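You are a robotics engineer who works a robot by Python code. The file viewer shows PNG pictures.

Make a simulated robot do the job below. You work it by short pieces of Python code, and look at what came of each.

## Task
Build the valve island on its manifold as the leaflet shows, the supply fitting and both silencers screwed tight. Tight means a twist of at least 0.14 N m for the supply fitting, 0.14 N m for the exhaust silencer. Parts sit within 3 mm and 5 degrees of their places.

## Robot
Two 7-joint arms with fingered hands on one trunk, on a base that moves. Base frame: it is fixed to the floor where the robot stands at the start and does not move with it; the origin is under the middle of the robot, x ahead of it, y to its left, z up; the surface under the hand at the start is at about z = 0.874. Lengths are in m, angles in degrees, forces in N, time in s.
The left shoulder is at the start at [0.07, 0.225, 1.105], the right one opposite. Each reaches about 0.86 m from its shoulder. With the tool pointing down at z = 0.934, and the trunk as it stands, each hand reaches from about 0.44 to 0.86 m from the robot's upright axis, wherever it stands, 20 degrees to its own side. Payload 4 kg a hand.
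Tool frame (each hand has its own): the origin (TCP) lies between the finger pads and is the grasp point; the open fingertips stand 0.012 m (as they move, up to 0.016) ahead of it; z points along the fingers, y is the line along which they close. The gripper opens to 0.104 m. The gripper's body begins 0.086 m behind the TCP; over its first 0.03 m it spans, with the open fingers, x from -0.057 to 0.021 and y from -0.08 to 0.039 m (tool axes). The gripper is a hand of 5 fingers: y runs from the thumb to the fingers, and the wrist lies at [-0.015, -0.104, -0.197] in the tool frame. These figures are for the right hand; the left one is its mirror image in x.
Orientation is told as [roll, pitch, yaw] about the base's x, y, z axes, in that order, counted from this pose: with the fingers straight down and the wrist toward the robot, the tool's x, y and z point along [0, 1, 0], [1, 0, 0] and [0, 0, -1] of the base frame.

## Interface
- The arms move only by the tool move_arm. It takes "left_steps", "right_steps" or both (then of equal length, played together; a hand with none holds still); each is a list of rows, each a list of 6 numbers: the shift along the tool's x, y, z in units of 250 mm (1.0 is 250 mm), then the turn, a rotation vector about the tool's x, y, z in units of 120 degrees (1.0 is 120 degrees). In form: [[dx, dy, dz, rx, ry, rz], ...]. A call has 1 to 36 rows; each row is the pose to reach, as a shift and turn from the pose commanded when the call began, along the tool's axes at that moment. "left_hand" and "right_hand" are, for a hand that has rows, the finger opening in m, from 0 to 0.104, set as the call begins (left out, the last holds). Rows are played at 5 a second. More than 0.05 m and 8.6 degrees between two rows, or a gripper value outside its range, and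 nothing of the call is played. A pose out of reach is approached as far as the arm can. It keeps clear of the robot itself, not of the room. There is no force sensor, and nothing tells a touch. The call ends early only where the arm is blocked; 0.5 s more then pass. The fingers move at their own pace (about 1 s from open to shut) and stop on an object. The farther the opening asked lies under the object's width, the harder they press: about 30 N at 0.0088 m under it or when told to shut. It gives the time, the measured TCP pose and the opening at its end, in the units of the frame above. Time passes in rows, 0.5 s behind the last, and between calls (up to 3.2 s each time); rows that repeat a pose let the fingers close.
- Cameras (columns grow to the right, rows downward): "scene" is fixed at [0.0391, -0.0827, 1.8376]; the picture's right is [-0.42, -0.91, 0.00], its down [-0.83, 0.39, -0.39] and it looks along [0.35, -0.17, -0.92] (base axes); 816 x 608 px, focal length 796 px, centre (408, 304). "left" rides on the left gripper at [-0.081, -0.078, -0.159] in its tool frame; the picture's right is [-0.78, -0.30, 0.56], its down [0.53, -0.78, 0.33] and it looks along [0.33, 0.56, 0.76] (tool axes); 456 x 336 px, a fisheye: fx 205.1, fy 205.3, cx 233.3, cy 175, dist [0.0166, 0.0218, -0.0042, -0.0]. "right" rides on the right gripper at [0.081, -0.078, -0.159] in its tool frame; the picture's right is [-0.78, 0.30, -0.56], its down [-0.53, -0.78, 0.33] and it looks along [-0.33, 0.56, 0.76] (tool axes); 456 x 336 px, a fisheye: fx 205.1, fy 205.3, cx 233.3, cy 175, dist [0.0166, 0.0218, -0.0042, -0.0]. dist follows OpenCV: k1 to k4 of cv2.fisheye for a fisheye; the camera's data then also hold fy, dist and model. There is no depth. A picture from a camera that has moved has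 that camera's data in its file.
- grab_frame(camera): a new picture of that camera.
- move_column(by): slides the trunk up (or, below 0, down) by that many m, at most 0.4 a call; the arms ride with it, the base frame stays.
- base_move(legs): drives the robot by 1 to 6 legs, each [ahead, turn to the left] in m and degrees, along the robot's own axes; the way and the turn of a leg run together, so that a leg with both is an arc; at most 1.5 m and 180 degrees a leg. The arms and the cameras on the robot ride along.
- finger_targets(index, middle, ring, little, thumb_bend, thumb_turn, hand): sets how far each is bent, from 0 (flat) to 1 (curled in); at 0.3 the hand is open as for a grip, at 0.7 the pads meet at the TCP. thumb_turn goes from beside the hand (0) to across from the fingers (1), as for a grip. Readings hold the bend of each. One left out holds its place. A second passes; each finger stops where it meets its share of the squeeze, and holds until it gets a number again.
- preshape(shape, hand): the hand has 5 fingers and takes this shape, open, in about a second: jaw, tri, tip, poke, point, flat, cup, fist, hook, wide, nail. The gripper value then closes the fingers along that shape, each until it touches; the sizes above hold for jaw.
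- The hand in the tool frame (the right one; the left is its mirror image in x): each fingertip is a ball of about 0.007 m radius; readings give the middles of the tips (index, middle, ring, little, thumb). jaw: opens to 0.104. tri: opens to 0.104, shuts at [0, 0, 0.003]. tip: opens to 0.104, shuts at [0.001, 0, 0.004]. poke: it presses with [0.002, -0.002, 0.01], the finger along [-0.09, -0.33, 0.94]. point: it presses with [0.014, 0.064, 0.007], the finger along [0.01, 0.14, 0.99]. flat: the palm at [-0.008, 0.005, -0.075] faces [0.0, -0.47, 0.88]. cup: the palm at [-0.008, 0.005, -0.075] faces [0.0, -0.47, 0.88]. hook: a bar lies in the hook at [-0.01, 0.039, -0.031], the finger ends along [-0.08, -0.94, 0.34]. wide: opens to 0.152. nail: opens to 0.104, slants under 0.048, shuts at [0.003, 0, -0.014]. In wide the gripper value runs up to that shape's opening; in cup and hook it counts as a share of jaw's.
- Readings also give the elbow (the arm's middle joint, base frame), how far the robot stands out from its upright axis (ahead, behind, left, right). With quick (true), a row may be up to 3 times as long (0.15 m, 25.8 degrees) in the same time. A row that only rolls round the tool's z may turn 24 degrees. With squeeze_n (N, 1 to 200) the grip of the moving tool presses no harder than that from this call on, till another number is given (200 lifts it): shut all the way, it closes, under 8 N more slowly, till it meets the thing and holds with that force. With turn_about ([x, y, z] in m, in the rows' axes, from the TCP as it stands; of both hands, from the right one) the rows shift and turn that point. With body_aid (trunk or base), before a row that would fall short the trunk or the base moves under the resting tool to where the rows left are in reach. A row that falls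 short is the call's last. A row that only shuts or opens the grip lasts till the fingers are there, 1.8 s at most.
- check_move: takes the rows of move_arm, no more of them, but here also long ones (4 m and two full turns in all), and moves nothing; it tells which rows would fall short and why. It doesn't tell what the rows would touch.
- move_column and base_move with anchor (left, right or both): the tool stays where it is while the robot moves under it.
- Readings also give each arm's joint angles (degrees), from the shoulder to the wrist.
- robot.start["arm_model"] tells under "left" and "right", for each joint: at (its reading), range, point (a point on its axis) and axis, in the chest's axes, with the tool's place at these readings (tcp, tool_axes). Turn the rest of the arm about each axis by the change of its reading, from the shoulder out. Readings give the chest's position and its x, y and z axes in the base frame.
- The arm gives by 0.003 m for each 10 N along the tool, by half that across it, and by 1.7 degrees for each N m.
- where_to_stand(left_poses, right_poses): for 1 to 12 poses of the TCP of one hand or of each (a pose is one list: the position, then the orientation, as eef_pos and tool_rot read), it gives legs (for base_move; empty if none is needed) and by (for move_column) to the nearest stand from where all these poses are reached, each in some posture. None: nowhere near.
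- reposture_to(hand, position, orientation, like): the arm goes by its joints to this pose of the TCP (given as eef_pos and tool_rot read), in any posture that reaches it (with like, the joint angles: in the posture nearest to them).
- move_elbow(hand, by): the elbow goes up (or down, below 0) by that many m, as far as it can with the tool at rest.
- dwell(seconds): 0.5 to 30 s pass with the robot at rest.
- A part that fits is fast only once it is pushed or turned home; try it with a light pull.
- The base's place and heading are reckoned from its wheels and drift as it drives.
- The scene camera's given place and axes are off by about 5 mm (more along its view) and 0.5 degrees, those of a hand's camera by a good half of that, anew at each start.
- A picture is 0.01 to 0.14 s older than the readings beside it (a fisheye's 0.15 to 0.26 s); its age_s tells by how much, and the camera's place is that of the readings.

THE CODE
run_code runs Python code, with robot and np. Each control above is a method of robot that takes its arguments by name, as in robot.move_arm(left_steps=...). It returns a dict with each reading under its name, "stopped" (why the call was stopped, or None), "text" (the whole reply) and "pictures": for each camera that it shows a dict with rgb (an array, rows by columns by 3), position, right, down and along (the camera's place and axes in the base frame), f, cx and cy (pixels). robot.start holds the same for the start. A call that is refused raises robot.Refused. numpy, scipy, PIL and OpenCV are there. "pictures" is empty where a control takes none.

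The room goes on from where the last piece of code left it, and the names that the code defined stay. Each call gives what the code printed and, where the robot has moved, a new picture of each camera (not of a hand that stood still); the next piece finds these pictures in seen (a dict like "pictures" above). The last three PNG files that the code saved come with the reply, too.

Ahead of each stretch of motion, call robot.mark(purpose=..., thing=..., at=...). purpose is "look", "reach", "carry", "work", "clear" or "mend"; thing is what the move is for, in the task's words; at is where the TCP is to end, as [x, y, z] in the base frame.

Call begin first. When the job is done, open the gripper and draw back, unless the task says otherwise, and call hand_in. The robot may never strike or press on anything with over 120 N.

Request:
begin()

```text
The code runs in /workdir/runs/start0.
t: 0.0
left_eef_pos: [0.6116, -0.0046, 1.1724]
left_tool_rot: [-0.1, 0.1, -0.1]
left_finger_gap: 0.1035
left_shape: jaw
left_bend: [0.3, 0.3, 0.3, 0.3, 0.3, 0.97]
left_fingertips: [[-0.0064, 0.0578, 0.0034], [0.011, 0.0596, 0.0043], [0.028, 0.0605, 0.0001], [0.043, 0.0569, -0.0182], [-0.0006, -0.0591, 0.0023]]
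left_joint angles: [93.6, -3.7, -37.9, 68.0, 32.4, -115.2, 40.9]
left_elbow: [0.3976, 0.19, 1.1385]
right_eef_pos: [0.3201, -0.4378, 1.1267]
right_tool_rot: [-0.1, 0.1, 0.0]
right_finger_gap: 0.1036
right_shape: jaw
right_bend: [0.3, 0.3, 0.3, 0.3, 0.3, 0.97]
right_fingertips: [[0.005, 0.0582, 0.0032], [-0.011, 0.0593, 0.0041], [-0.0275, 0.059, 0.0003], [-0.043, 0.0568, -0.018], [0.0001, -0.0589, 0.0014]]
right_joint angles: [4.6, 79.3, 56.5, 121.2, 94.5, -114.9, 24.5]
right_elbow: [0.0868, -0.5525, 1.0614]
trunk travel left (down, up): [-0.6, 0.34]
robot x, y, heading: [0.0024, -0.0041, 0.2]
stands out: [0.687, 0.27, 0.308, 0.619]
chest position: [-0.0005, -0.0003, 1.1051]
chest axes: [[1.0, 0.0, -0.0002], [0.0, 1.0, 0.0002], [0.0002, -0.0002, 1.0]]
at 0 s; pictures: scene, right, left
```

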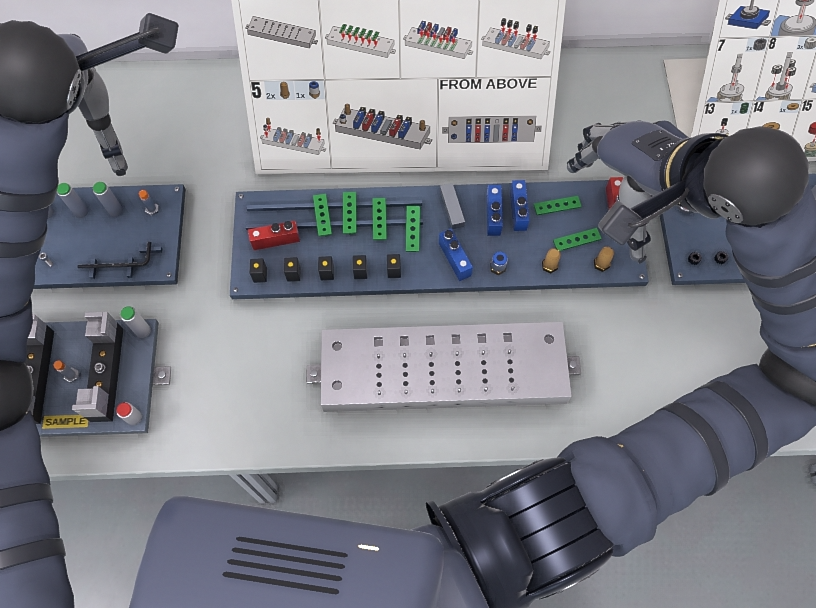

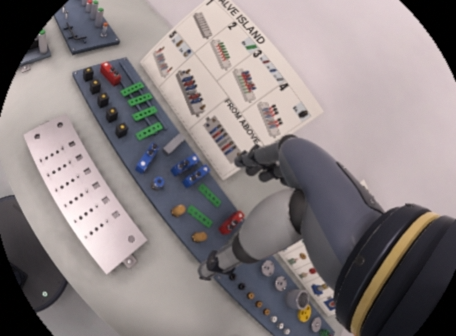

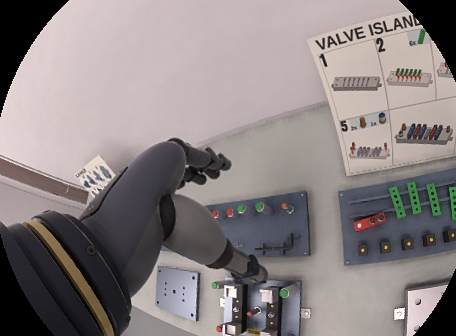

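```python
from PIL import Image
import cv2, json, os
print(os.getcwd())
S=robot.start
for k,v in S.items():
    if k not in('pictures','text'): print(k, v)
for c,p in S['pictures'].items():
    print(c,{k:(v if k!='rgb' else v.shape) for k,v in p.items()})
def crop(p,box,s,name):
    im=Image.fromarray(p['rgb'] if isinstance(p,dict) else p).crop(box)
    im=im.resize((int(im.width*s),int(im.height*s)),Image.LANCZOS); im.save(name)
sc=S['pictures']['scene']
crop(sc,(230,0,570,180),4,'a.png')
crop(sc,(220,170,660,310),3.5,'b.png')
crop(sc,(295,310,595,420),5,'c.png')
```

```text
/workdir/runs/start0
stopped None
t 0.0
left_eef_pos [0.6116, -0.0046, 1.1724]
left_tool_rot [-0.1, 0.1, -0.1]
left_finger_gap 0.1035
left_shape jaw
left_bend [0.3, 0.3, 0.3, 0.3, 0.3, 0.97]
left_fingertips [[-0.0064, 0.0578, 0.0034], [0.011, 0.0596, 0.0043], [0.028, 0.0605, 0.0001], [0.043, 0.0569, -0.0182], [-0.0006, -0.0591, 0.0023]]
left_joint angles [93.6, -3.7, -37.9, 68.0, 32.4, -115.2, 40.9]
left_elbow [0.3976, 0.19, 1.1385]
right_eef_pos [0.3201, -0.4378, 1.1267]
right_tool_rot [-0.1, 0.1, 0.0]
right_finger_gap 0.1036
right_shape jaw
right_bend [0.3, 0.3, 0.3, 0.3, 0.3, 0.97]
right_fingertips [[0.005, 0.0582, 0.0032], [-0.011, 0.0593, 0.0041], [-0.0275, 0.059, 0.0003], [-0.043, 0.0568, -0.018], [0.0001, -0.0589, 0.0014]]
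right_joint angles [4.6, 79.3, 56.5, 121.2, 94.5, -114.9, 24.5]
right_elbow [0.0868, -0.5525, 1.0614]
trunk travel left (down, up) [-0.6, 0.34]
robot x, y, heading [0.0024, -0.0041, 0.2]
stands out [0.687, 0.27, 0.308, 0.619]
chest position [-0.0005, -0.0003, 1.1051]
chest axes [[1.0, 0.0, -0.0002], [0.0, 1.0, 0.0002], [0.0002, -0.0002, 1.0]]
arm_model {'left': {'at': [93.58, -3.7, -37.88, 68.01, 32.36, -115.17, 40.88], 'range': [[-66.0, 170.0], [-23.0, 147.0], [-147.0, 147.0], [2.0, 144.0], [-164.0, 164.0], [-115.0, 115.0], [-172.0, 172.0]], 'point': [[0.0698, 0.1552, 0.0], [0.0698, 0.2252, 0.0], [0.1684, 0.2188, 0.0062], [0.3967, 0.1917, 0.0364], [0.4447, 0.1363, 0.1062], [0.5059, 0.0115, 0.2646], [0.539, 0.0115, 0.2207]], 'axis': [[0.0, -1.0, 0.0002], [-0.0626, 0.0002, 0.998], [-0.996, 0.0645, -0.0625], [-0.0124, -0.7877, -0.6159], [-0.2905, 0.5922, -0.7516], [-0.5226, -0.7561, -0.3938], [-0.6019, 0.0002, 0.7985]], 'slides': [False, False, False, False, False, False, False], 'tcp': [0.6104, -0.0036, 0.0674], 'tool_axes': [[0.0, 1.0, -0.0002], [1.0, 0.0, 0.0001], [0.0001, -0.0002, -1.0]]}, 'right': {'at': [4.61, 79.32, 56.53, 121.19, 94.54, -114.86, 24.53], 'range': [[-66.0, 170.0], [-23.0, 147.0], [-147.0, 147.0], [2.0, 144.0], [-164.0, 164.0], [-115.0, 115.0], [-172.0, 172.0]], 'point': [[0.0698, -0.1548, 0.0001], [0.0698, -0.2248, 0.0001], [0.0713, -0.3221, -0.0182], [0.0844, -0.5521, -0.0436], [0.13, -0.5332, 0.0448], [0.2156, -0.4537, 0.2203], [0.2487, -0.4537, 0.1764]], 'axis': [[0.0, -1.0, 0.0002], [-0.9968, 0.0, -0.0805], [0.0149, -0.9827, -0.1846], [-0.8751, -0.1022, 0.4731], [0.4061, 0.3768, 0.8325], [0.3317, -0.9097, 0.2499], [0.6019, 0.0001, -0.7986]], 'slides': [False, False, False, False, False, False, False], 'tcp': [0.32, -0.4387, 0.023], 'tool_axes': [[-0.0002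, 1.0, -0.0001], [1.0, 0.0002, 0.0001], [0.0001, -0.0001, -1.0]]}}
scene {'position': array([ 0.0391, -0.0827,  1.8376]), 'right': array([-0.4244, -0.9055,  0.    ]), 'down': array([-0.8334,  0.3906, -0.391 ]), 'along': array([ 0.3541, -0.166 , -0.9204]), 'f': 795.5, 'cx': 408.0, 'cy': 304.0, 'age_s': 0.112, 'rgb': (608, 816, 3)}
right {'position': array([ 0.2407, -0.3594,  1.2872]), 'right': array([ 0.2952, -0.7764,  0.5567]), 'down': array([-0.7766, -0.5345, -0.3337]), 'along': array([ 0.5566, -0.3339, -0.7608]), 'f': 205.1, 'cx': 233.3, 'cy': 175.0, 'fy': 205.3, 'dist': array([ 0.0166,  0.0218, -0.0042, -0.    ]), 'model': 'fisheye', 'age_s': 0.203, 'rgb': (336, 456, 3)}
left {'position': array([ 0.5328, -0.0846,  1.332 ]), 'right': array([-0.2958, -0.7764, -0.5566]), 'down': array([-0.7761,  0.535 , -0.3339]), 'along': array([ 0.5571,  0.3333, -0.7608]), 'f': 205.1, 'cx': 233.3, 'cy': 175.0, 'fy': 205.3, 'dist': array([ 0.0166,  0.0218, -0.0042, -0.    ]), 'model': 'fisheye', 'age_s': 0.203, 'rgb': (336, 456, 3)}
at 0 s; pictures: a.png, b.png, c.png
```

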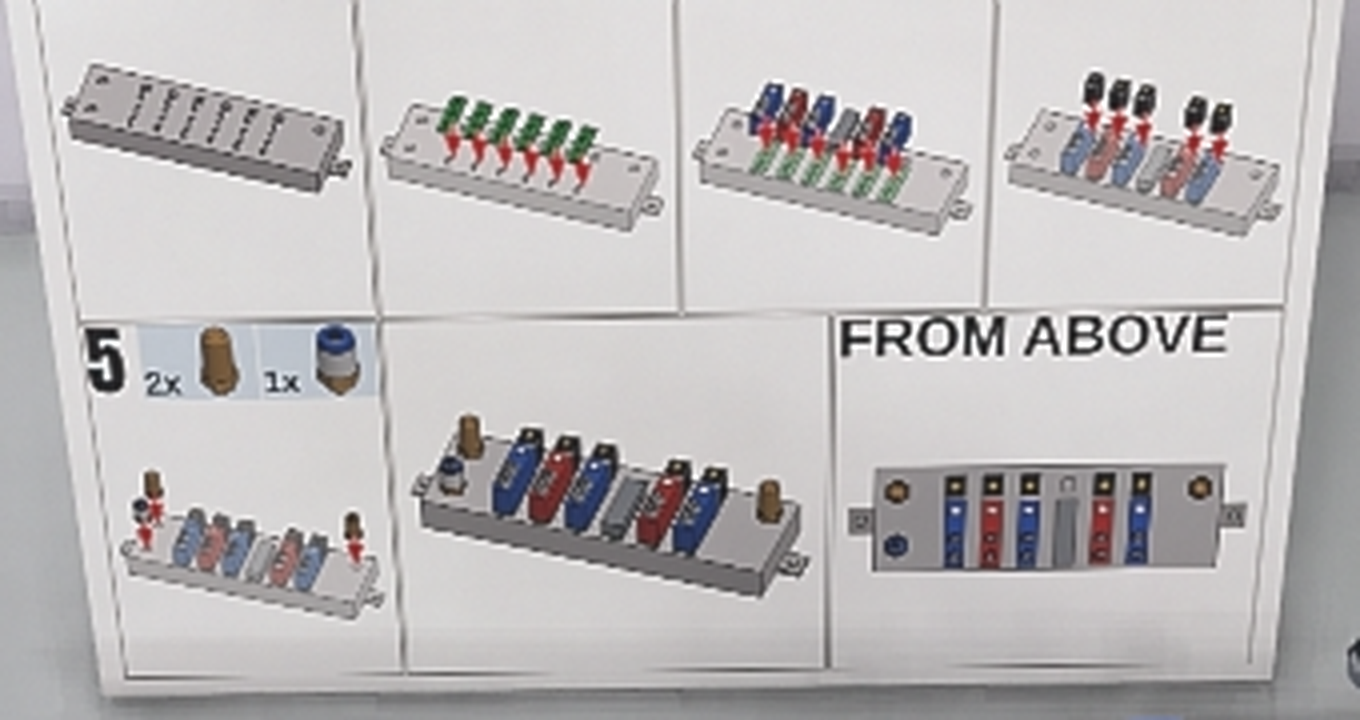

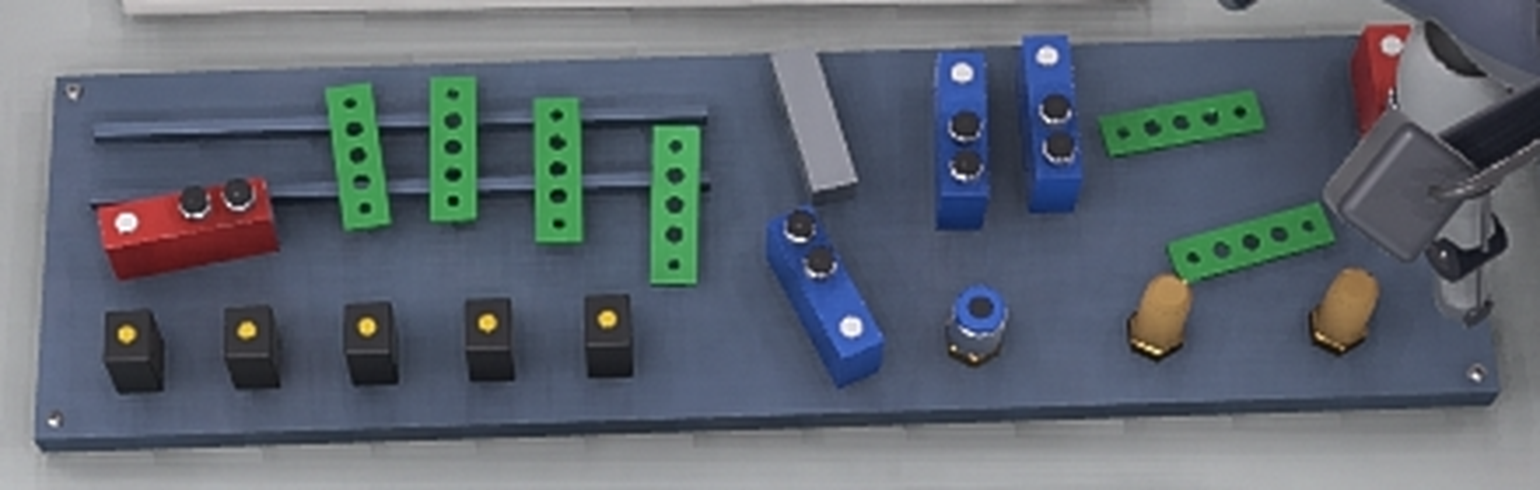

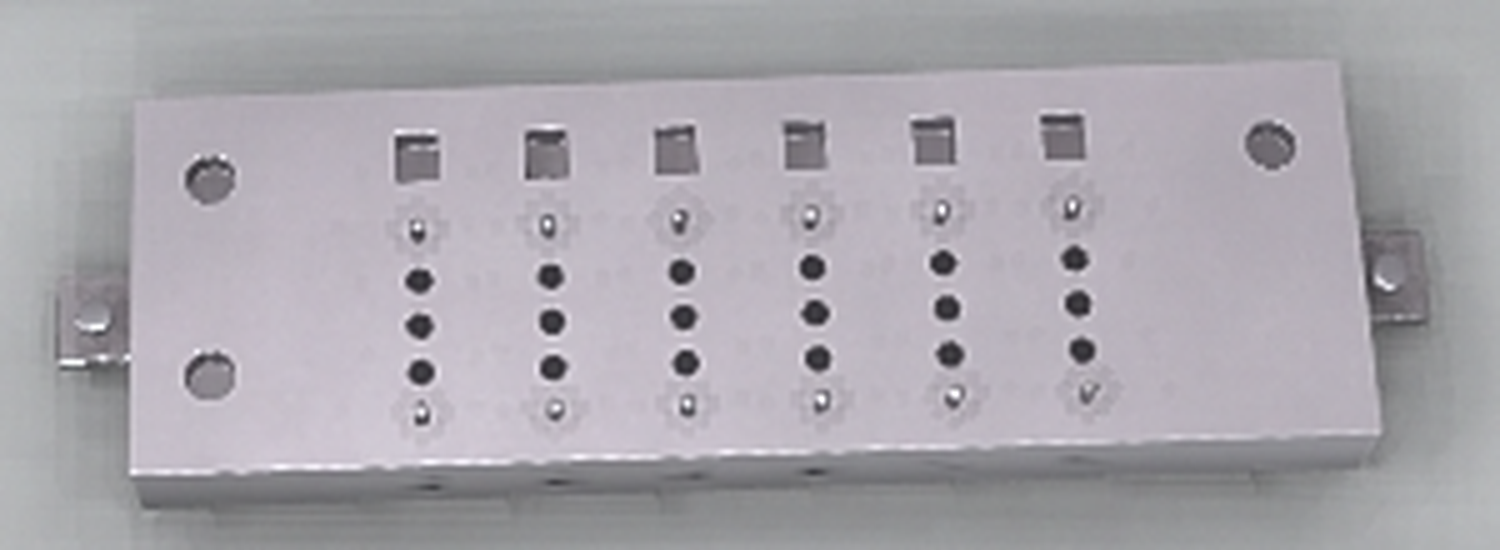

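```python
crop(S['pictures']['left'],(290,0,456,190),6,'a.png')
crop(S['pictures']['right'],(130,0,340,190),6,'b.png')
crop(sc,(320,85,550,165),6.5,'c.png')
```

```text
at 0 s; pictures: a.png, b.png, c.png
```

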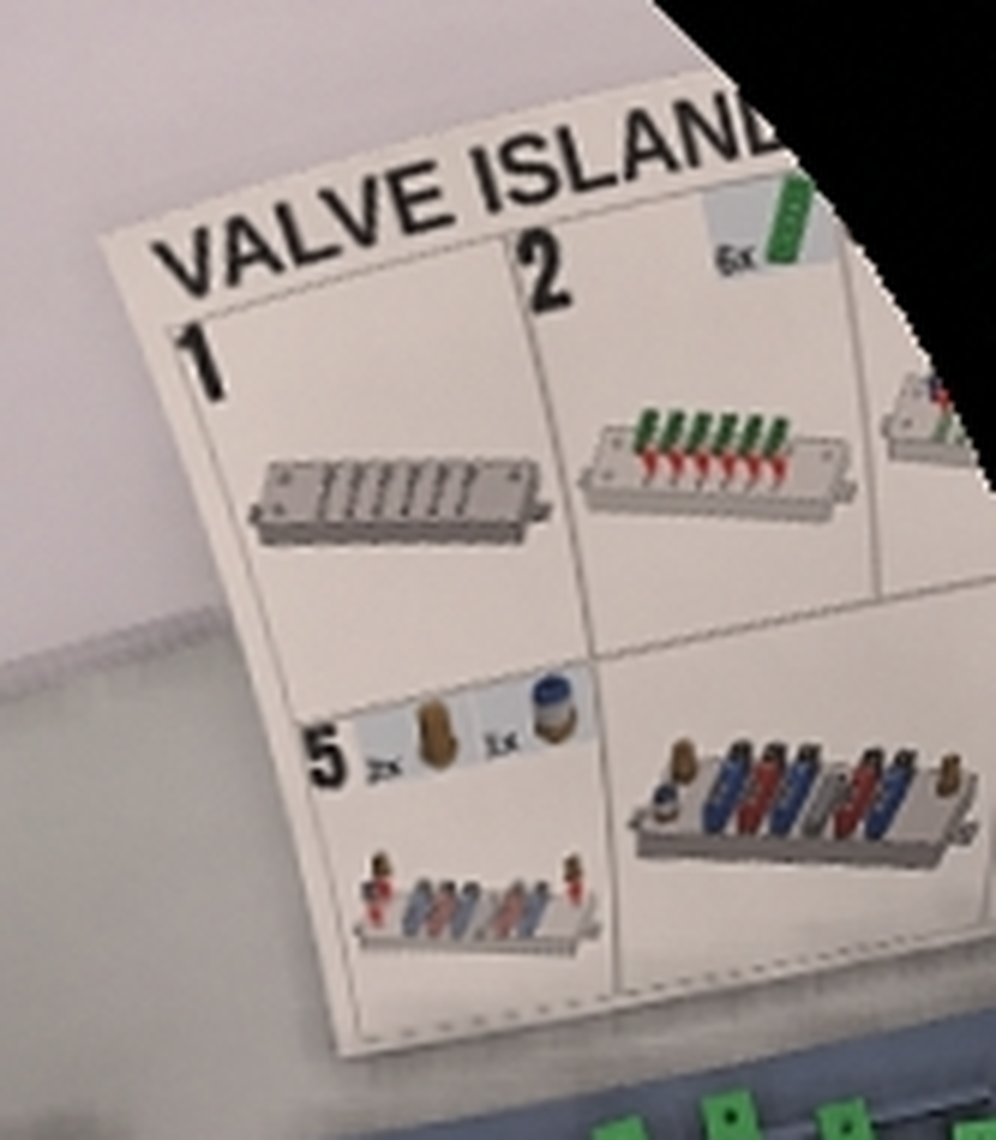

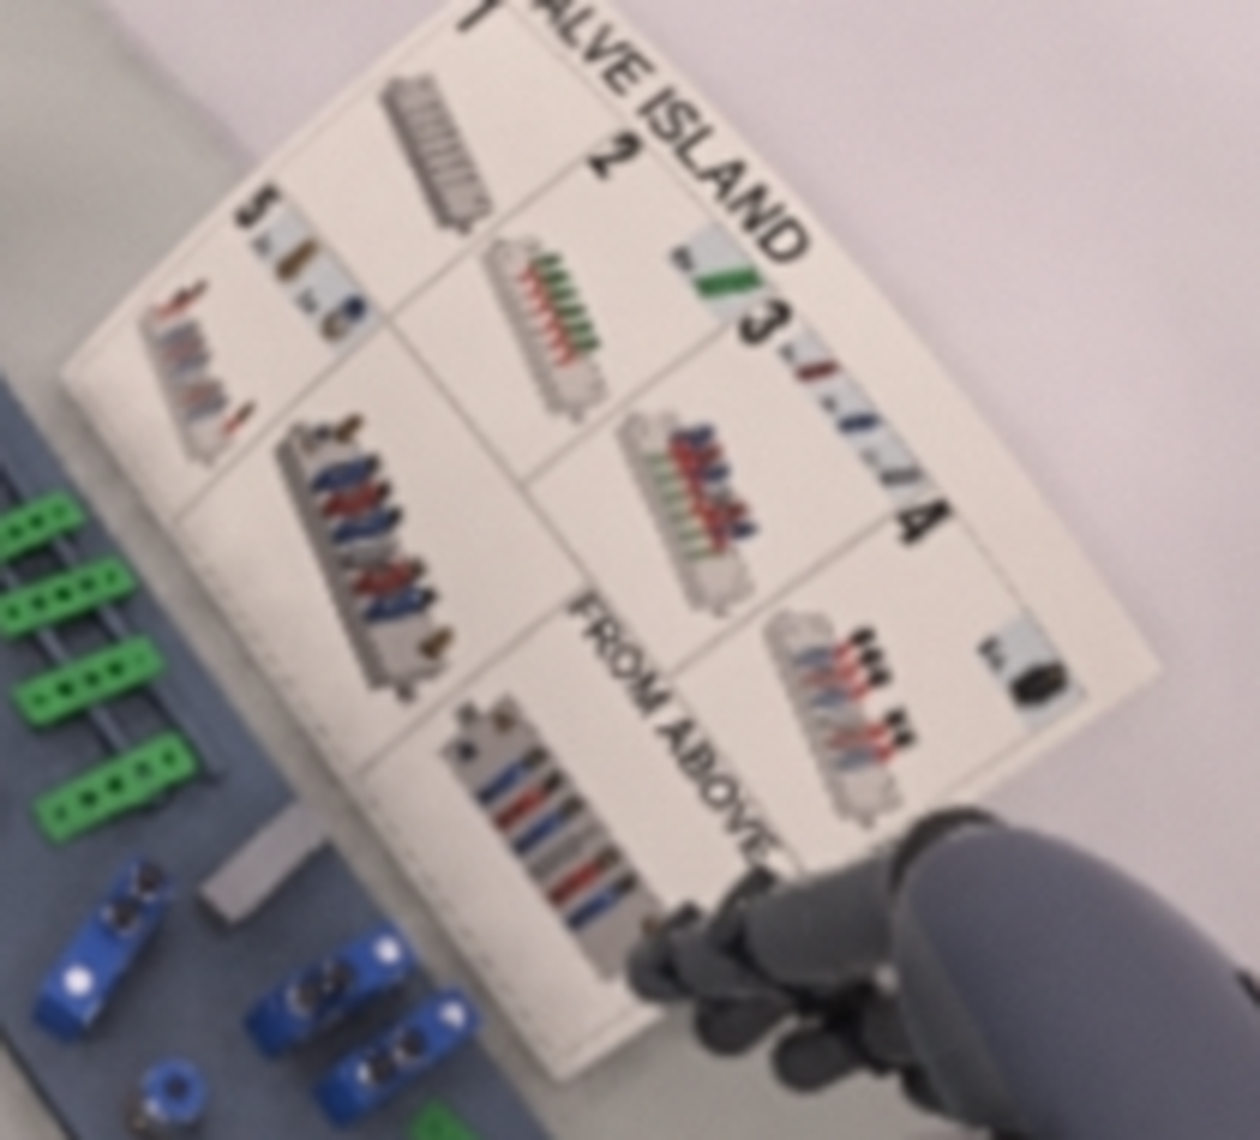

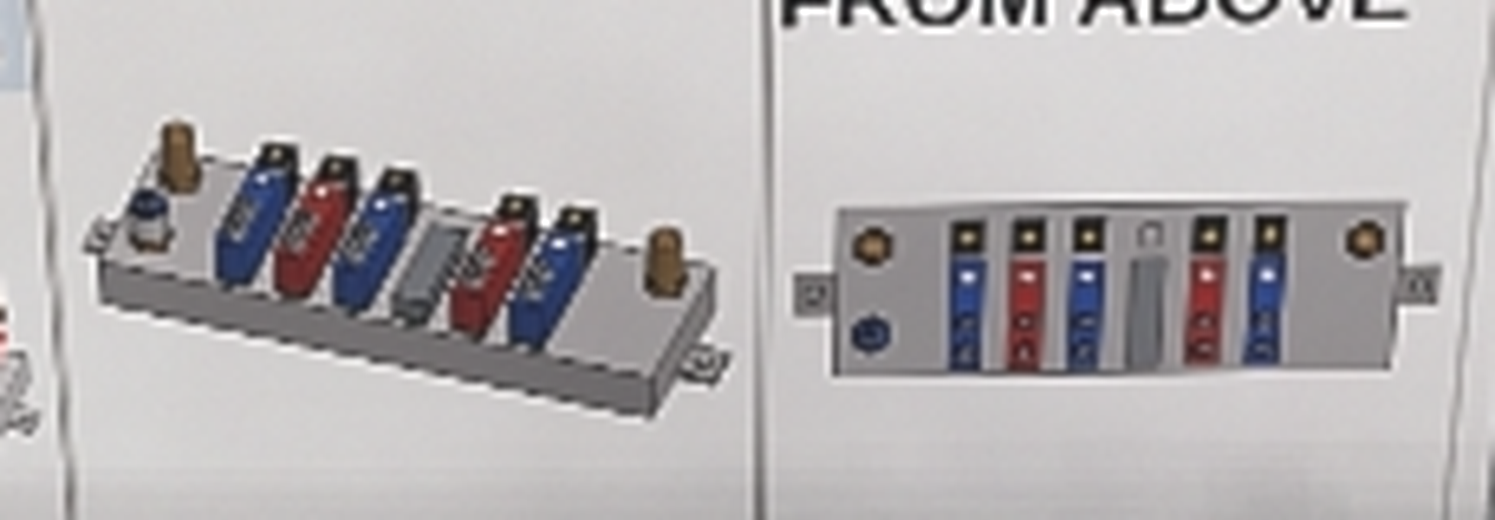

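```python
from scipy.spatial.transform import Rotation as Rot
from scipy.optimize import least_squares
np.set_printoptions(precision=4,suppress=True,linewidth=160)
def Rc(p):
    M=np.array([p['right'],p['down'],p['along']],float).T
    u,_,vt=np.linalg.svd(M); return u@vt
def ray(p,uv):
    u,v=uv
    if p.get('model')=='fisheye':
        x=(u-p['cx'])/p['f']; y=(v-p['cy'])/p['fy']; td=np.hypot(x,y); k=p['dist']; th=td
        for _ in range(20): th=td/(1+k[0]*th**2+k[1]*th**4+k[2]*th**6+k[3]*th**8)
        d=np.array([np.sin(th)*x/max(td,1e-9),np.sin(th)*y/max(td,1e-9),np.cos(th)])
    else:
        d=np.array([(u-p['cx'])/p['f'],(v-p['cy'])/p['f'],1.]); d/=np.linalg.norm(d)
    return np.array(p['position'],float),Rc(p)@d
def proj(p,X):
    X=np.asarray(X,float); q=(X-p['position'])@Rc(p)
    x,y,z=q[...,0],q[...,1],q[...,2]
    if p.get('model')=='fisheye':
        r=np.maximum(np.hypot(x,y),1e-9); th=np.arctan2(r,z); k=p['dist']
        td=th*(1+k[0]*th**2+k[1]*th**4+k[2]*th**6+k[3]*th**8)
        return np.stack([p['cx']+p['f']*td*x/r,p['cy']+p['fy']*td*y/r],-1)
    return np.stack([p['cx']+p['f']*x/z,p['cy']+p['f']*y/z],-1)
def onz(p,uv,z):
    o,d=ray(p,uv); return o+d*(z-o[2])/d[2]
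def tri(obs):
    A=np.zeros((3,3));b=np.zeros(3)
    for p,uv in obs:
        o,d=ray(p,uv); M=np.eye(3)-np.outer(d,d); A+=M;b+=M@o
    X=np.linalg.solve(A,b); return X,[np.round(proj(p,X)-uv,1) for p,uv in obs]
P0=S['pictures']
crop(P0['right'],(10,50,260,290),5,'a.png')
crop(P0['left'],(330,160,456,336),6,'b.png')
for uv in [(322,330),(563,322),(571,397),(321,404),(236,192),(231,295),(648,283),(0,478),(816,454)]:
    print(uv,onz(sc,uv,0.90),onz(sc,uv,0.88))
```

```text
(322, 330) [ 0.4136 -0.1383  0.9   ] [ 0.4216 -0.1395  0.88  ]
(563, 322) [ 0.2939 -0.4193  0.9   ] [ 0.2993 -0.4264  0.88  ]
(571, 397) [ 0.2038 -0.3795  0.9   ] [ 0.2073 -0.3858  0.88  ]
(321, 404) [ 0.3251 -0.0999  0.9   ] [ 0.3312 -0.1003  0.88  ]
(236, 192) [ 0.6493 -0.11    0.9   ] [ 0.6623 -0.1106  0.88  ]
(231, 295) [ 0.5078 -0.0509  0.9   ] [ 0.5178 -0.0502  0.88  ]
(648, 283) [ 0.2946 -0.5458  0.9   ] [ 0.3001 -0.5556  0.88  ]
(0, 478) [0.4021 0.2751 0.9   ] [0.4098 0.2827 0.88  ]
(816, 454) [ 0.0195 -0.6078  0.9   ] [ 0.0191 -0.619   0.88  ]
at 0 s; pictures: a.png, b.png
```

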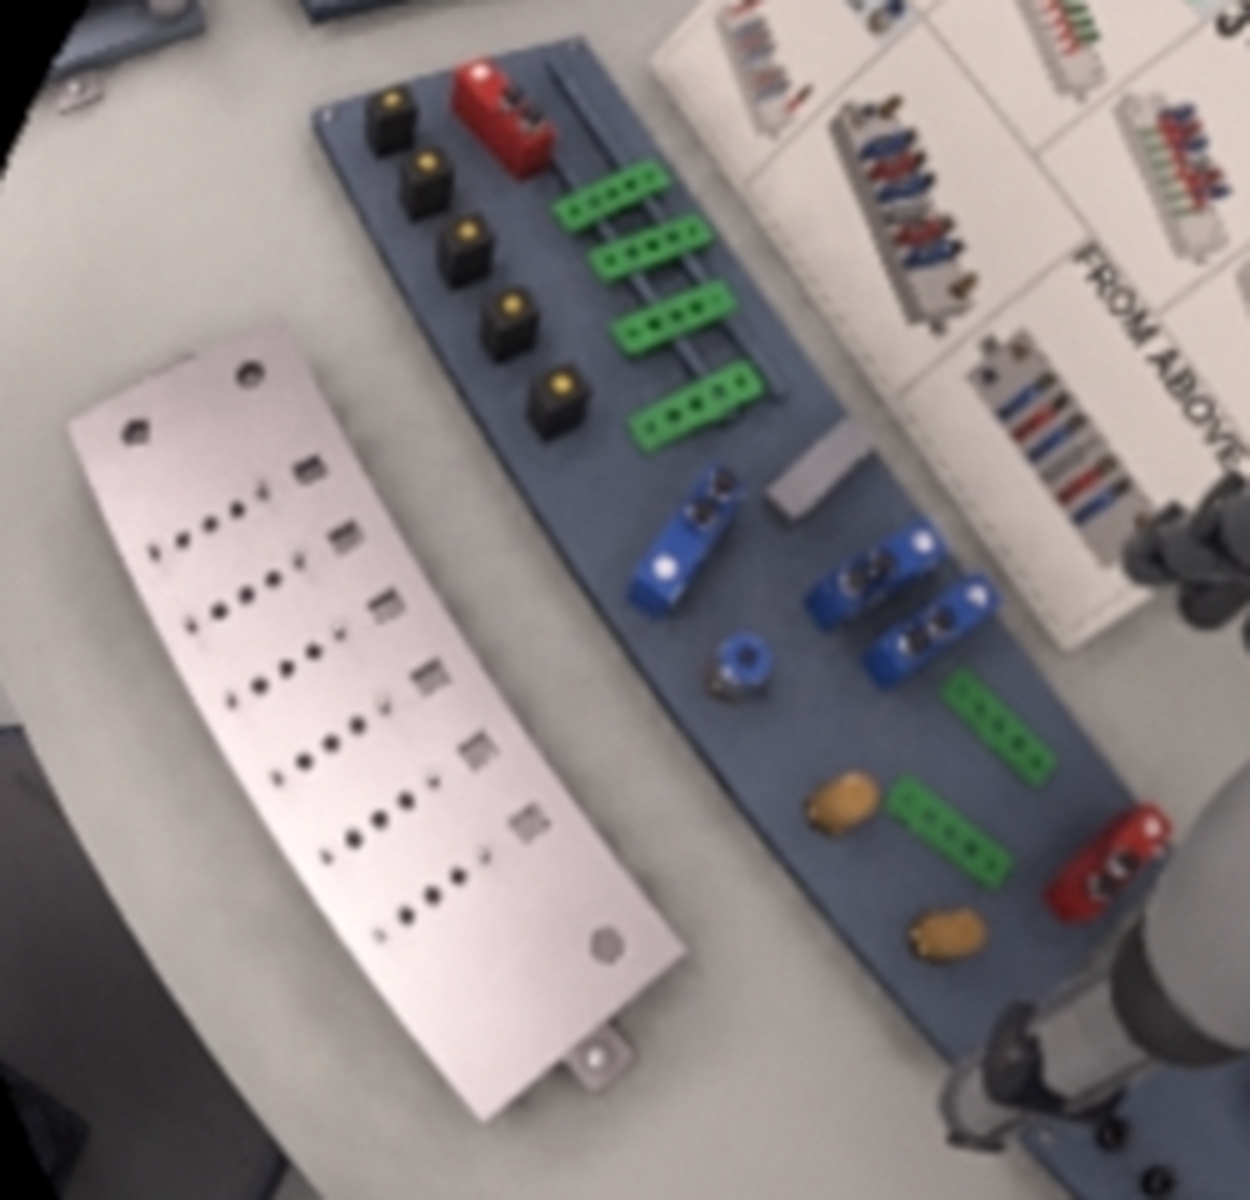

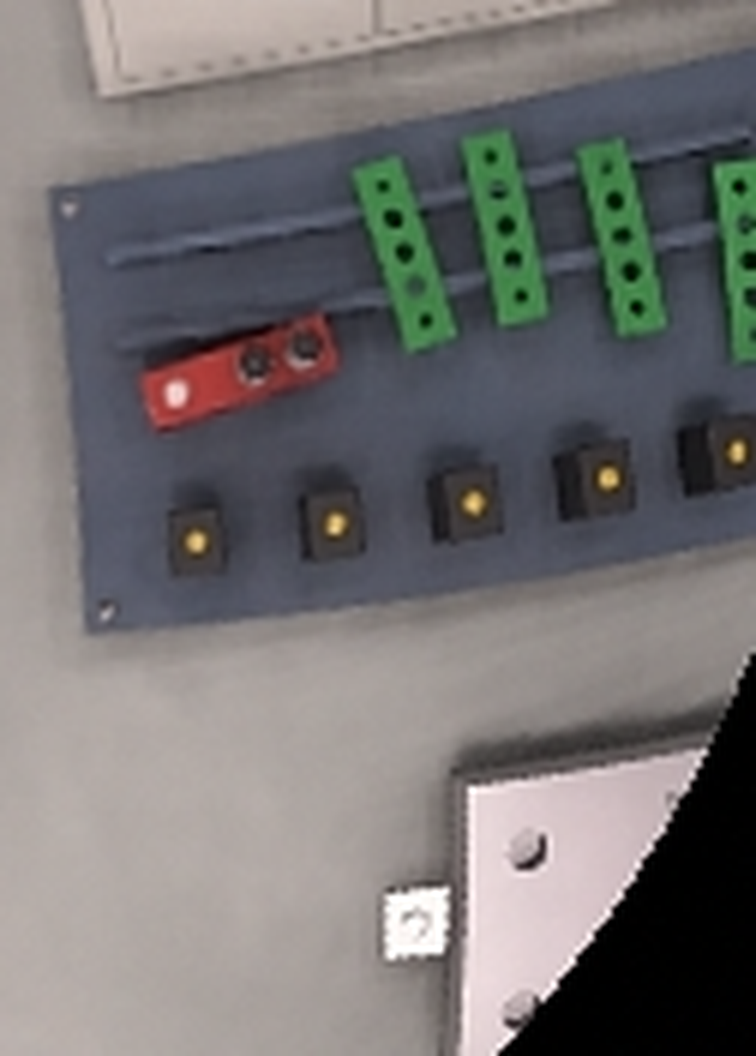

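```python
def blob(p,uv,r=3.0,mode='dark',it=4):
    # sub-pixel centroid; pixel-edge convention (pixel i covers i..i+1)
    im=p['rgb'].astype(float)
    if mode=='dark': g=-im.mean(2)
    elif mode=='bright': g=im.mean(2)
    elif mode=='yellow': g=im[...,0]+im[...,1]-2*im[...,2]
    elif mode=='white': g=im.min(2)
    elif mode=='ngreen': g=-im[...,1]
    u,v=uv; H,W=g.shape
    for _ in range(it):
        x0,x1=max(int(u-r-2),0),min(int(u+r+3),W); y0,y1=max(int(v-r-2),0),min(int(v+r+3),H)
        xx,yy=np.meshgrid(np.arange(x0,x1)+.5,np.arange(y0,y1)+.5); d=np.hypot(xx-u,yy-v); G=g[y0:y1,x0:x1]
        ring=(d>r-0.5)&(d<r+1); bg=np.median(G[ring]); pk=G[d<r].max()
        w=np.clip(G-bg-0.2*(pk-bg),0,None)*np.clip(r+0.5-d,0,1)
        if w.sum()<=0: break
        u,v=(w*xx).sum()/w.sum(),(w*yy).sum()/w.sum()
    return np.array([u,v])
sb=lambda x,y:(220+x/3.5,170+y/3.5); sm=lambda x,y:(295+x/5,310+y/5); ra=lambda x,y:(10+x/5,50+y/5); lb=lambda x,y:(330+x/6,160+y/6)
R0,L0=P0['right'],P0['left']
hs=[[(419,281),(420,326),(422,372)],[(551,276),(552,322),(553,367)],[(681,272),(683,317),(686,363)],[(812,268),(815,313),(818,358)],[(943,263),(947,308),(950,354)],[(1074,259),(1078,304),(1082,350)]]
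hr=[[(237,510),(210,525),(183,540)],[(273,579),(246,595),(219,611)],[(314,652),(287,668),(260,686)],[(358,725),(331,743),(304,762)],[(406,801),(380,820),(354,839)],[(458,877),(433,896),(407,916)]]
OB={}
for i in range(6):
    for j in range(3):
        OB[f'h{i}{j}']=[(sc,blob(sc,sm(*hs[i][j]),4)),(R0,blob(R0,ra(*hr[i][j]),2.8))]
cs=[(127,334),(247,330),(367,326),(487,323),(607,319)];cr=[(393,100),(428,162),(468,231),(512,305),(562,385)];cl=[(197,541),(337,523),(473,502),(608,478),(737,452)]
for i in range(5): OB[f'c{i}']=[(sc,blob(sc,sb(*cs[i]),4,'yellow')),(R0,blob(R0,ra(*cr[i]),3.5,'yellow')),(L0,blob(L0,lb(*cl[i]),3.5,'yellow'))]
OB['redA']=[(sc,blob(sc,sb(126,222),4,'white')),(R0,blob(R0,ra(480,72),3,'white')),(L0,blob(L0,lb(176,394),3.3,'white'))]
OB['blueA']=[(sc,blob(sc,sb(851,326),4.5,'white')),(R0,blob(R0,ra(665,567),4,'white'))]
OB['blueB']=[(sc,blob(sc,sb(962,72),4.5,'white')),(R0,blob(R0,ra(923,542),4,'white'))]
OB['blueC']=[(sc,blob(sc,sb(1047,55),4.5,'white')),(R0,blob(R0,ra(977,595),3.5,'white'))]
OB['redB']=[(sc,blob(sc,sb(1392,45),4,'white')),(R0,blob(R0,ra(1153,827),3.5,'white'))]
gs=[[(349,103),(365,208)],[(453,94),(453,201)],[(556,115),(558,223)],[(675,146),(674,264)],[(1240,112),(1123,133)],[(1308,226),(1193,257)]]
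gr=[[(652,177),(573,211)],[(693,231),(610,261)],[(715,299),(632,332)],[(741,382),(650,427)],[(1035,763),(962,692)],[(992,864),(908,798)]]
gl=[[(383,187),(426,321)],[(490,156),(521,296)],[(606,167),(637,307)],[(739,187),None],[None,None],[None,None]]
for i in range(6):
    for j in range(2):
        o=[(sc,blob(sc,sb(*gs[i][j]),3,'ngreen')),(R0,blob(R0,ra(*gr[i][j]),2.,'ngreen'))]
        if gl[i][j]: o.append((L0,blob(L0,lb(*gl[i][j]),2.3,'ngreen')))
        OB[f'g{i}{j}']=o
OB['mc_fl']=[(sc,np.array(sm(136,101))),(L0,np.array(lb(468,786)))]
OB['mc_fr']=[(sc,np.array(sm(1338,60))),(R0,np.array(ra(686,953)))]
OB['mc_nr']=[(sc,np.array(sm(1381,432))),(R0,np.array(ra(484,1122)))]
OB['mc_nl']=[(sc,np.array(sm(130,473))),(R0,np.array(ra(68,425)))]
OB['p_fl']=[(sc,np.array(sm(210,179))),(R0,np.array(ra(250,374))),(L0,np.array(lb(527,849)))]
OB['p_nl']=[(sc,np.array(sm(210,375))),(R0,np.array(ra(135,432)))]
OB['p_fr']=[(sc,np.array(sm(1270,145))),(R0,np.array(ra(607,945)))]
OB['s_fl']=[(sc,np.array(sb(72,92))),(R0,np.array(ra(570,47))),(L0,np.array(lb(68,207)))]
OB['s_nl']=[(sc,np.array(sb(54,419))),(R0,np.array(ra(327,116))),(L0,np.array(lb(106,611)))]
OB['fit']=[(sc,np.array(sb(981,307))),(R0,np.array(ra(747,657)))]
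for k,o in OB.items():
    X,r=tri(o); print(k,X,r)
```

```text
h00 [ 0.3381 -0.1831  0.9039] [array([-0. , -0.1]), array([-0.,  0.])]
h01 [ 0.3274 -0.1784  0.9041] [array([-0.1, -0.1]), array([-0. ,  0.1])]
h02 [ 0.3163 -0.1738  0.9045] [array([-0. , -0.1]), array([-0. ,  0.1])]
h10 [ 0.325  -0.2128  0.905 ] [array([-0., -0.]), array([-0.,  0.])]
h11 [ 0.3144 -0.2082  0.9047] [array([-0.1, -0.1]), array([-0. ,  0.1])]
h12 [ 0.3036 -0.2034  0.9049] [array([-0.1, -0.1]), array([-0. ,  0.1])]
h20 [ 0.312  -0.2425  0.9056] [array([0., 0.]), array([ 0., -0.])]
h21 [ 0.3014 -0.2379  0.9056] [array([-0., -0.]), array([-0.,  0.])]
h22 [ 0.2906 -0.2333  0.9058] [array([-0., -0.]), array([-0.,  0.])]
h30 [ 0.2991 -0.2719  0.907 ] [array([-0., -0.]), array([-0.,  0.])]
h31 [ 0.2884 -0.2674  0.9068] [array([-0.1, -0.1]), array([-0. ,  0.1])]
h32 [ 0.2777 -0.2627  0.9066] [array([-0.1, -0.1]), array([-0. ,  0.1])]
h40 [ 0.2862 -0.3014  0.908 ] [array([-0., -0.]), array([-0.,  0.])]
h41 [ 0.2755 -0.2968  0.9082] [array([-0.1, -0.1]), array([-0. ,  0.1])]
h42 [ 0.2649 -0.2923  0.907 ] [array([-0.1, -0.1]), array([-0. ,  0.1])]
h50 [ 0.2731 -0.3307  0.9097] [array([-0.2, -0.1]), array([-0. ,  0.1])]
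h51 [ 0.2629 -0.3261  0.9089] [array([-0.2, -0.2]), array([-0. ,  0.2])]
h52 [ 0.2521 -0.3216  0.908 ] [array([-0.3, -0.2]), array([-0. ,  0.2])]
c0 [ 0.5291 -0.0927  0.9097] [array([-1.9,  0.3]), array([0.2, 0.2]), array([ 1. , -0.1])]
c1 [ 0.5114 -0.1337  0.9098] [array([-1.8,  0.4]), array([0.3, 0.2]), array([ 0.9, -0.1])]
c2 [ 0.4938 -0.1747  0.9096] [array([-1.6,  0.5]), array([0.3, 0.2]), array([ 0.7, -0.2])]
c3 [ 0.476  -0.2157  0.9098] [array([-1.5,  0.6]), array([0.5, 0.2]), array([ 0.6, -0.1])]
c4 [ 0.4583 -0.2567  0.91  ] [array([-1.4,  0.8]), array([0.5, 0.1]), array([ 0.5, -0.1])]
redA [ 0.573  -0.109   0.9112] [array([-2.4, -0.3]), array([0.2, 0.4]), array([1.1, 0.1])]
blueA [ 0.413  -0.3366  0.9178] [array([0.2, 0.8]), array([ 0.3, -0.4])]
blueB [ 0.4927 -0.4235  0.9153] [array([-0.2,  0.9]), array([ 0.5, -0.2])]
blueC [ 0.4858 -0.4568  0.914 ] [array([-0.4,  1.2]), array([ 0.7, -0.2])]
redB [ 0.4545 -0.6039  0.8688] [array([-0.9,  0.1]), array([0.3, 0.4])]
g00 [ 0.5966 -0.2085  0.8902] [array([-1.6, -0.1]), array([0.1, 0.4]), array([ 0.7, -0.2])]
g01 [ 0.5508 -0.1955  0.8901] [array([-1.7,  0.3]), array([0.3, 0.3]), array([ 0.7, -0.1])]
g10 [ 0.5829 -0.2464  0.8898] [array([-1.6,  0.3]), array([0.4, 0.3]), array([ 0.6, -0. ])]
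g11 [ 0.5389 -0.2275  0.8905] [array([-1.6,  0.4]), array([0.5, 0.2]), array([0.6, 0.1])]
g20 [ 0.5569 -0.2797  0.8906] [array([-1.4, -0.1]), array([-0.2,  0.5]), array([ 0.6, -0.6])]
g21 [ 0.5127 -0.2603  0.8894] [array([-1.6,  0.7]), array([0.7, 0.2]), array([0.5, 0. ])]
g30 [ 0.5229 -0.315   0.8922] [array([-1.4,  0.7]), array([0.6, 0.2]), array([ 0.4, -0. ])]
g31 [ 0.4761 -0.2943  0.8917] [array([0.1, 0.6]), array([ 0.3, -0.2])]
g40 [ 0.445  -0.5246  0.8847] [array([-0.6,  1.4]), array([ 0.9, -0.2])]
g41 [ 0.43   -0.4547  0.9407] [array([-0.4,  2.5]), array([ 1.4, -0.8])]
g50 [ 0.3657 -0.4947  0.9499] [array([0.5, 1. ]), array([ 0.3, -0.7])]
g51 [ 0.3837 -0.4639  0.9181] [array([0.5, 1.3]), array([ 0.5, -0.8])]
mc_fl [ 0.4151 -0.1368  0.8947] [array([-1.3,  0.7]), array([ 0.9, -0.6])]
mc_fr [ 0.2894 -0.4128  0.917 ] [array([0.1, 0.1]), array([-0. , -0.1])]
mc_nr [ 0.2033 -0.3766  0.9092] [array([-0.7, -0.2]), array([0.2, 0.5])]
mc_nl [ 0.3238 -0.0996  0.9016] [array([0. , 0.1]), array([ 0., -0.])]
p_fl [ 0.387  -0.1449  0.8979] [array([-1.8,  0.6]), array([0.4, 0.2]), array([ 0.9, -0.1])]
p_nl [ 0.3376 -0.1268  0.9043] [array([0., 0.]), array([ 0., -0.])]
p_fr [ 0.2783 -0.3874  0.9133] [array([-0.3, -0.2]), array([0. , 0.3])]
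s_fl [ 0.6548 -0.1107  0.878 ] [array([-2.3,  0.7]), array([0.8, 0. ]), array([1. , 0.3])]
s_nl [ 0.5226 -0.0553  0.88  ] [array([-2. ,  0.8]), array([ 0.6, -0.1]), array([1. , 0.1])]
fit [ 0.3978 -0.3816  0.9234] [array([0.2, 0.8]), array([ 0.4, -0.4])]
at 0 s; pictures: none, as the robot has not moved
```

```python
RB=np.array([[0,1,0],[1,0,0],[0,0,-1.]]).T
def Rtool(rpy): return Rot.from_euler('xyz',rpy,degrees=True).as_matrix()@RB
def rpy_of(R): return Rot.from_matrix(R@RB.T).as_euler('xyz',degrees=True)
AM=S['arm_model']
def fk(h,q,full=False):
    m=AM[h]; R=np.eye(3); t=np.zeros(3); pts=[];axs=[]
    for i in range(7):
        a=np.array(m['axis'][i]);a=a/np.linalg.norm(a);p=np.array(m['point'][i])
        pts.append(R@p+t);axs.append(R@a)
        Ri=Rot.from_rotvec(a*np.radians(q[i]-m['at'][i])).as_matrix()
        t=R@(p-Ri@p)+t; R=R@Ri
    X=R@np.array(m['tcp'])+t; Rt=R@np.array(m['tool_axes']).T
    return (X,Rt,np.array(pts),np.array(axs)) if full else (X,Rt)
def ik(h,X,R,q0,n=60,margin=3):
    rg=np.array(AM[h]['range']);q=np.array(q0,float);mid=rg.mean(1);half=(rg[:,1]-rg[:,0])/2
    for it in range(n):
        x,r,pts,axs=fk(h,q,True)
        e=np.r_[X-x,0.3*Rot.from_matrix(R@r.T).as_rotvec()]
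        J=np.vstack([np.cross(axs,x-pts).T,0.3*axs.T])
        Jp=J.T@np.linalg.inv(J@J.T+1e-4*np.eye(6))
        g=-((q-mid)/half)**5*0.3*(it<n-10)
        dq=Jp@e+(np.eye(7)-Jp@J)@g
        dq*=min(1,0.3/np.abs(dq).max())
        q=np.clip(q+np.degrees(dq),rg[:,0]+margin,rg[:,1]-margin)
    return q,np.linalg.norm(e)
for h,poses in [('right',[[0.327,-0.178,0.91,0,0,67],[0.263,-0.326,0.91,0,0,67],[0.574,-0.2,0.89,0,0,74],[0.5,-0.305,0.89,0,0,67],[0.45,-0.5,0.88,0,0,-15],[0.327,-0.178,0.93,0,0,-23],[0.263,-0.326,0.93,0,0,-23]])]:
    print(robot.where_to_stand(right_poses=poses))
    for dz in (0,0.1,0.2,0.3):
        print('dz',dz)
        for p in poses:
            q,e=ik(h,np.array(p[:3])-[0,0,1.105+dz],Rtool(p[3:]),AM[h]['at'])
            print(p,np.round(q),round(e,4),fk(h,q,True)[2][3]+[0,0,1.105+dz])
```

```text
{'stopped': None, 'text': 'legs: []\nby: -0.2', 'legs': [], 'by': -0.2, 'pictures': {}}
dz 0
[0.327, -0.178, 0.91, 0, 0, 67] [ 38.  75. -33. 141.  90. -66.  -5.] 0.0247 [ 0.1437 -0.5399  1.0378]
[0.263, -0.326, 0.91, 0, 0, 67] [-35.  55.  56. 139. 107. -93. -39.] 0.0 [-0.0227 -0.503   0.9526]
[0.574, -0.2, 0.89, 0, 0, 74] [-63. 137.  46.  86. 148. -44. -64.] 0.0186 [ 0.3004 -0.4385  1.2072]
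[0.5, -0.305, 0.89, 0, 0, 67] [ 49.  66. -41. 100. 100. -75. -42.] 0.0 [ 0.1916 -0.5201  1.0202]
[0.45, -0.5, 0.88, 0, 0, -15] [-18.  68.  30. 114.  57. -74.  27.] 0.0 [ 0.0508 -0.534   0.9898]
[0.327, -0.178, 0.93, 0, 0, -23] [-40. 139.  52. 141.  74. -81. 134.] 0.139 [ 0.246  -0.4282  1.297 ]
[0.263, -0.326, 0.93, 0, 0, -23] [ -44.   50.   65.  141.   62. -103.   58.] 0.2024 [-0.0628 -0.4894  0.9579]
dz 0.1
[0.327, -0.178, 0.91, 0, 0, 67] [ 10.  67. -26. 140.  72. -62. -13.] 0.0 [ 0.1117 -0.5246  1.0725]
[0.263, -0.326, 0.91, 0, 0, 67] [-38.  44.  41. 135.  90. -87. -52.] 0.0 [-0.0592 -0.4645  1.0176]
[0.574, -0.2, 0.89, 0, 0, 74] [-63. 142.  37.  84. 161. -33. -81.] 0.1012 [ 0.3166 -0.4163  1.3129]
[0.5, -0.305, 0.89, 0, 0, 67] [ 33.  60. -34.  96.  93. -69. -49.] 0.0 [ 0.1789 -0.5052  1.0683]
[0.45, -0.5, 0.88, 0, 0, -15] [-15.  55.  20. 110.  45. -67.  22.] 0.0 [ 0.0395 -0.4993  1.0235]
[0.327, -0.178, 0.93, 0, 0, -23] [  76.   49. -102.  141.   36. -111.  125.] 0.1022 [ 0.2943 -0.4601  1.1462]
[0.263, -0.326, 0.93, 0, 0, -23] [-43.  17.  31. 141.  21. -94.  29.] 0.2128 [-0.1289 -0.3319  0.9637]
dz 0.2
[0.327, -0.178, 0.91, 0, 0, 67] [ -6.  54. -23. 130.  60. -60. -27.] 0.0 [ 0.0676 -0.4861  1.1027]
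[0.263, -0.326, 0.91, 0, 0, 67] [-38.  38.  27. 126.  79. -79. -65.] 0.0 [-0.0743 -0.4329  1.0925]
[0.574, -0.2, 0.89, 0, 0, 74] [ 42.  36. -46.  72.  83. -67. -59.] 0.0 [ 0.2668 -0.4055  1.1107]
[0.5, -0.305, 0.89, 0, 0, 67] [ 23.  50. -29.  87.  85. -66. -59.] 0.0 [ 0.1703 -0.4729  1.1112]
[0.45, -0.5, 0.88, 0, 0, -15] [-11.  38.  18. 100.  35. -61.   8.] 0.0 [ 0.0408 -0.4324  1.0496]
[0.327, -0.178, 0.93, 0, 0, -23] [-20.  12. -25. 141. -26. -94.  43.] 0.0078 [-0.0215 -0.2842  0.993 ]
[0.263, -0.326, 0.93, 0, 0, -23] [-44.   7.  19. 141.   7. -72.  19.] 0.0732 [-0.1439 -0.2712  1.0573]
dz 0.3
[0.327, -0.178, 0.91, 0, 0, 67] [-13.  40. -21. 114.  55. -57. -44.] 0.0 [ 0.0309 -0.4296  1.1486]
[0.263, -0.326, 0.91, 0, 0, 67] [-34.  34.  16. 111.  73. -70. -77.] 0.0 [-0.0679 -0.4114  1.1696]
[0.574, -0.2, 0.89, 0, 0, 74] [ 37.  25. -39.  54.  78. -63. -75.] 0.0 [ 0.2651 -0.355   1.1724]
[0.5, -0.305, 0.89, 0, 0, 67] [ 19.  38. -24.  71.  79. -64. -73.] 0.0 [ 0.1717 -0.4235  1.1615]
[0.45, -0.5, 0.88, 0, 0, -15] [ -7.  28.  17.  84.  31. -49.  -4.] 0.0 [ 0.0548 -0.3841  1.1159]
[0.327, -0.178, 0.93, 0, 0, -23] [-21.  21. -30. 126. -26. -78.  61.] 0.0 [-0.0263 -0.3327  1.1078]
[0.263, -0.326, 0.93, 0, 0, -23] [-45.   9.  12. 131.  -1. -53.  25.] 0.0 [-0.1471 -0.278   1.1614]
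at 0 s; pictures: scene
```

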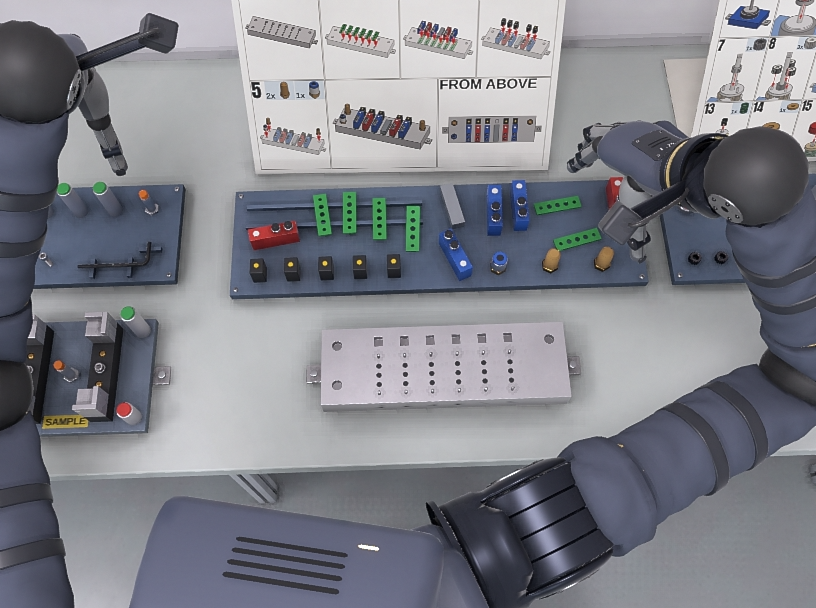

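```python
import time
def yawrange(h,X,dz,y0,step=10):
    Xc=np.array(X)-[0,0,1.105+dz]
    seeds=[[10,50,0,100,60,-70,0],AM[h]['at']] if h=='right' else [[10,50,0,100,-60,-70,0],AM[h]['at']]
    for s in seeds:
        q0,e=ik(h,Xc,Rtool([0,0,y0]),s,40)
        if e<1e-3: break
    else: return None
    out=[]
    for sg in(-1,1):
        q=q0;y=y0
        while abs(y-y0)<220:
            q2,e=ik(h,Xc,Rtool([0,0,y+sg*step]),q,22)
            if e>1.5e-3 or np.abs(q2-q).max()>60: break
            q=q2;y+=sg*step
        out.append(y)
    return out
pts={'m1':[0.327,-0.178,0.93],'m6':[0.263,-0.326,0.93],'pfr':[0.28,-0.39,0.93],'pnl':[0.338,-0.127,0.93],'g0':[0.574,-0.2,0.89],'redA':[0.565,-0.125,0.9],'blueA':[0.43,-0.335,0.9],'redB':[0.41,-0.57,0.9]}
t0=time.time()
for back,dz in [(0,0.3),(0.1,0.1),(0.1,0.2),(0.15,0.1),(0.15,0.2),(0.2,0.0),(0.2,0.1)]:
    print(back,dz,{k:yawrange('right',np.array(v)+[back,0,0],dz,30,15) for k,v in pts.items()},round(time.time()-t0))
```

```text
0 0.3 {'m1': [-105, 255], 'm6': [-135, 255], 'pfr': [-150, 225], 'pnl': [-90, 255], 'g0': [-120, 105], 'redA': [-105, 120], 'blueA': [-150, 195], 'redB': [-180, 75]} 2
0.1 0.1 {'m1': [-75, 240], 'm6': [15, 225], 'pfr': [-60, 210], 'pnl': [-75, 240], 'g0': [-105, 90], 'redA': [-90, 90], 'blueA': [-120, 180], 'redB': [-165, 75]} 4
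0.1 0.2 {'m1': [-75, 240], 'm6': [-105, 225], 'pfr': [-120, 210], 'pnl': [-75, 240], 'g0': [-90, 75], 'redA': [-75, 75], 'blueA': [-195, 180], 'redB': [-150, 60]} 7
0.15 0.1 {'m1': [-90, 225], 'm6': [-60, 210], 'pfr': [-75, 195], 'pnl': [-90, 225], 'g0': [-75, 60], 'redA': [-60, 75], 'blueA': [-150, 135], 'redB': [-135, 60]} 10
0.15 0.2 {'m1': [-75, 225], 'm6': [-105, 210], 'pfr': [-135, 195], 'pnl': [-75, 225], 'g0': [-60, 45], 'redA': [-60, 60], 'blueA': [-150, 120], 'redB': [-120, 45]} 12
0.2 0.0 {'m1': [-105, 165], 'm6': [-120, 150], 'pfr': [-135, 135], 'pnl': [-105, 165], 'g0': [-45, 30], 'redA': [-45, 45], 'blueA': [-120, 105], 'redB': [-120, 45]} 14
0.2 0.1 {'m1': [-105, 210], 'm6': [-105, 210], 'pfr': [-120, 195], 'pnl': [-105, 210], 'g0': [-45, 30], 'redA': [-45, 45], 'blueA': [-135, 90], 'redB': [-120, 30]} 17
at 0 s; pictures: none, as the robot has not moved
```

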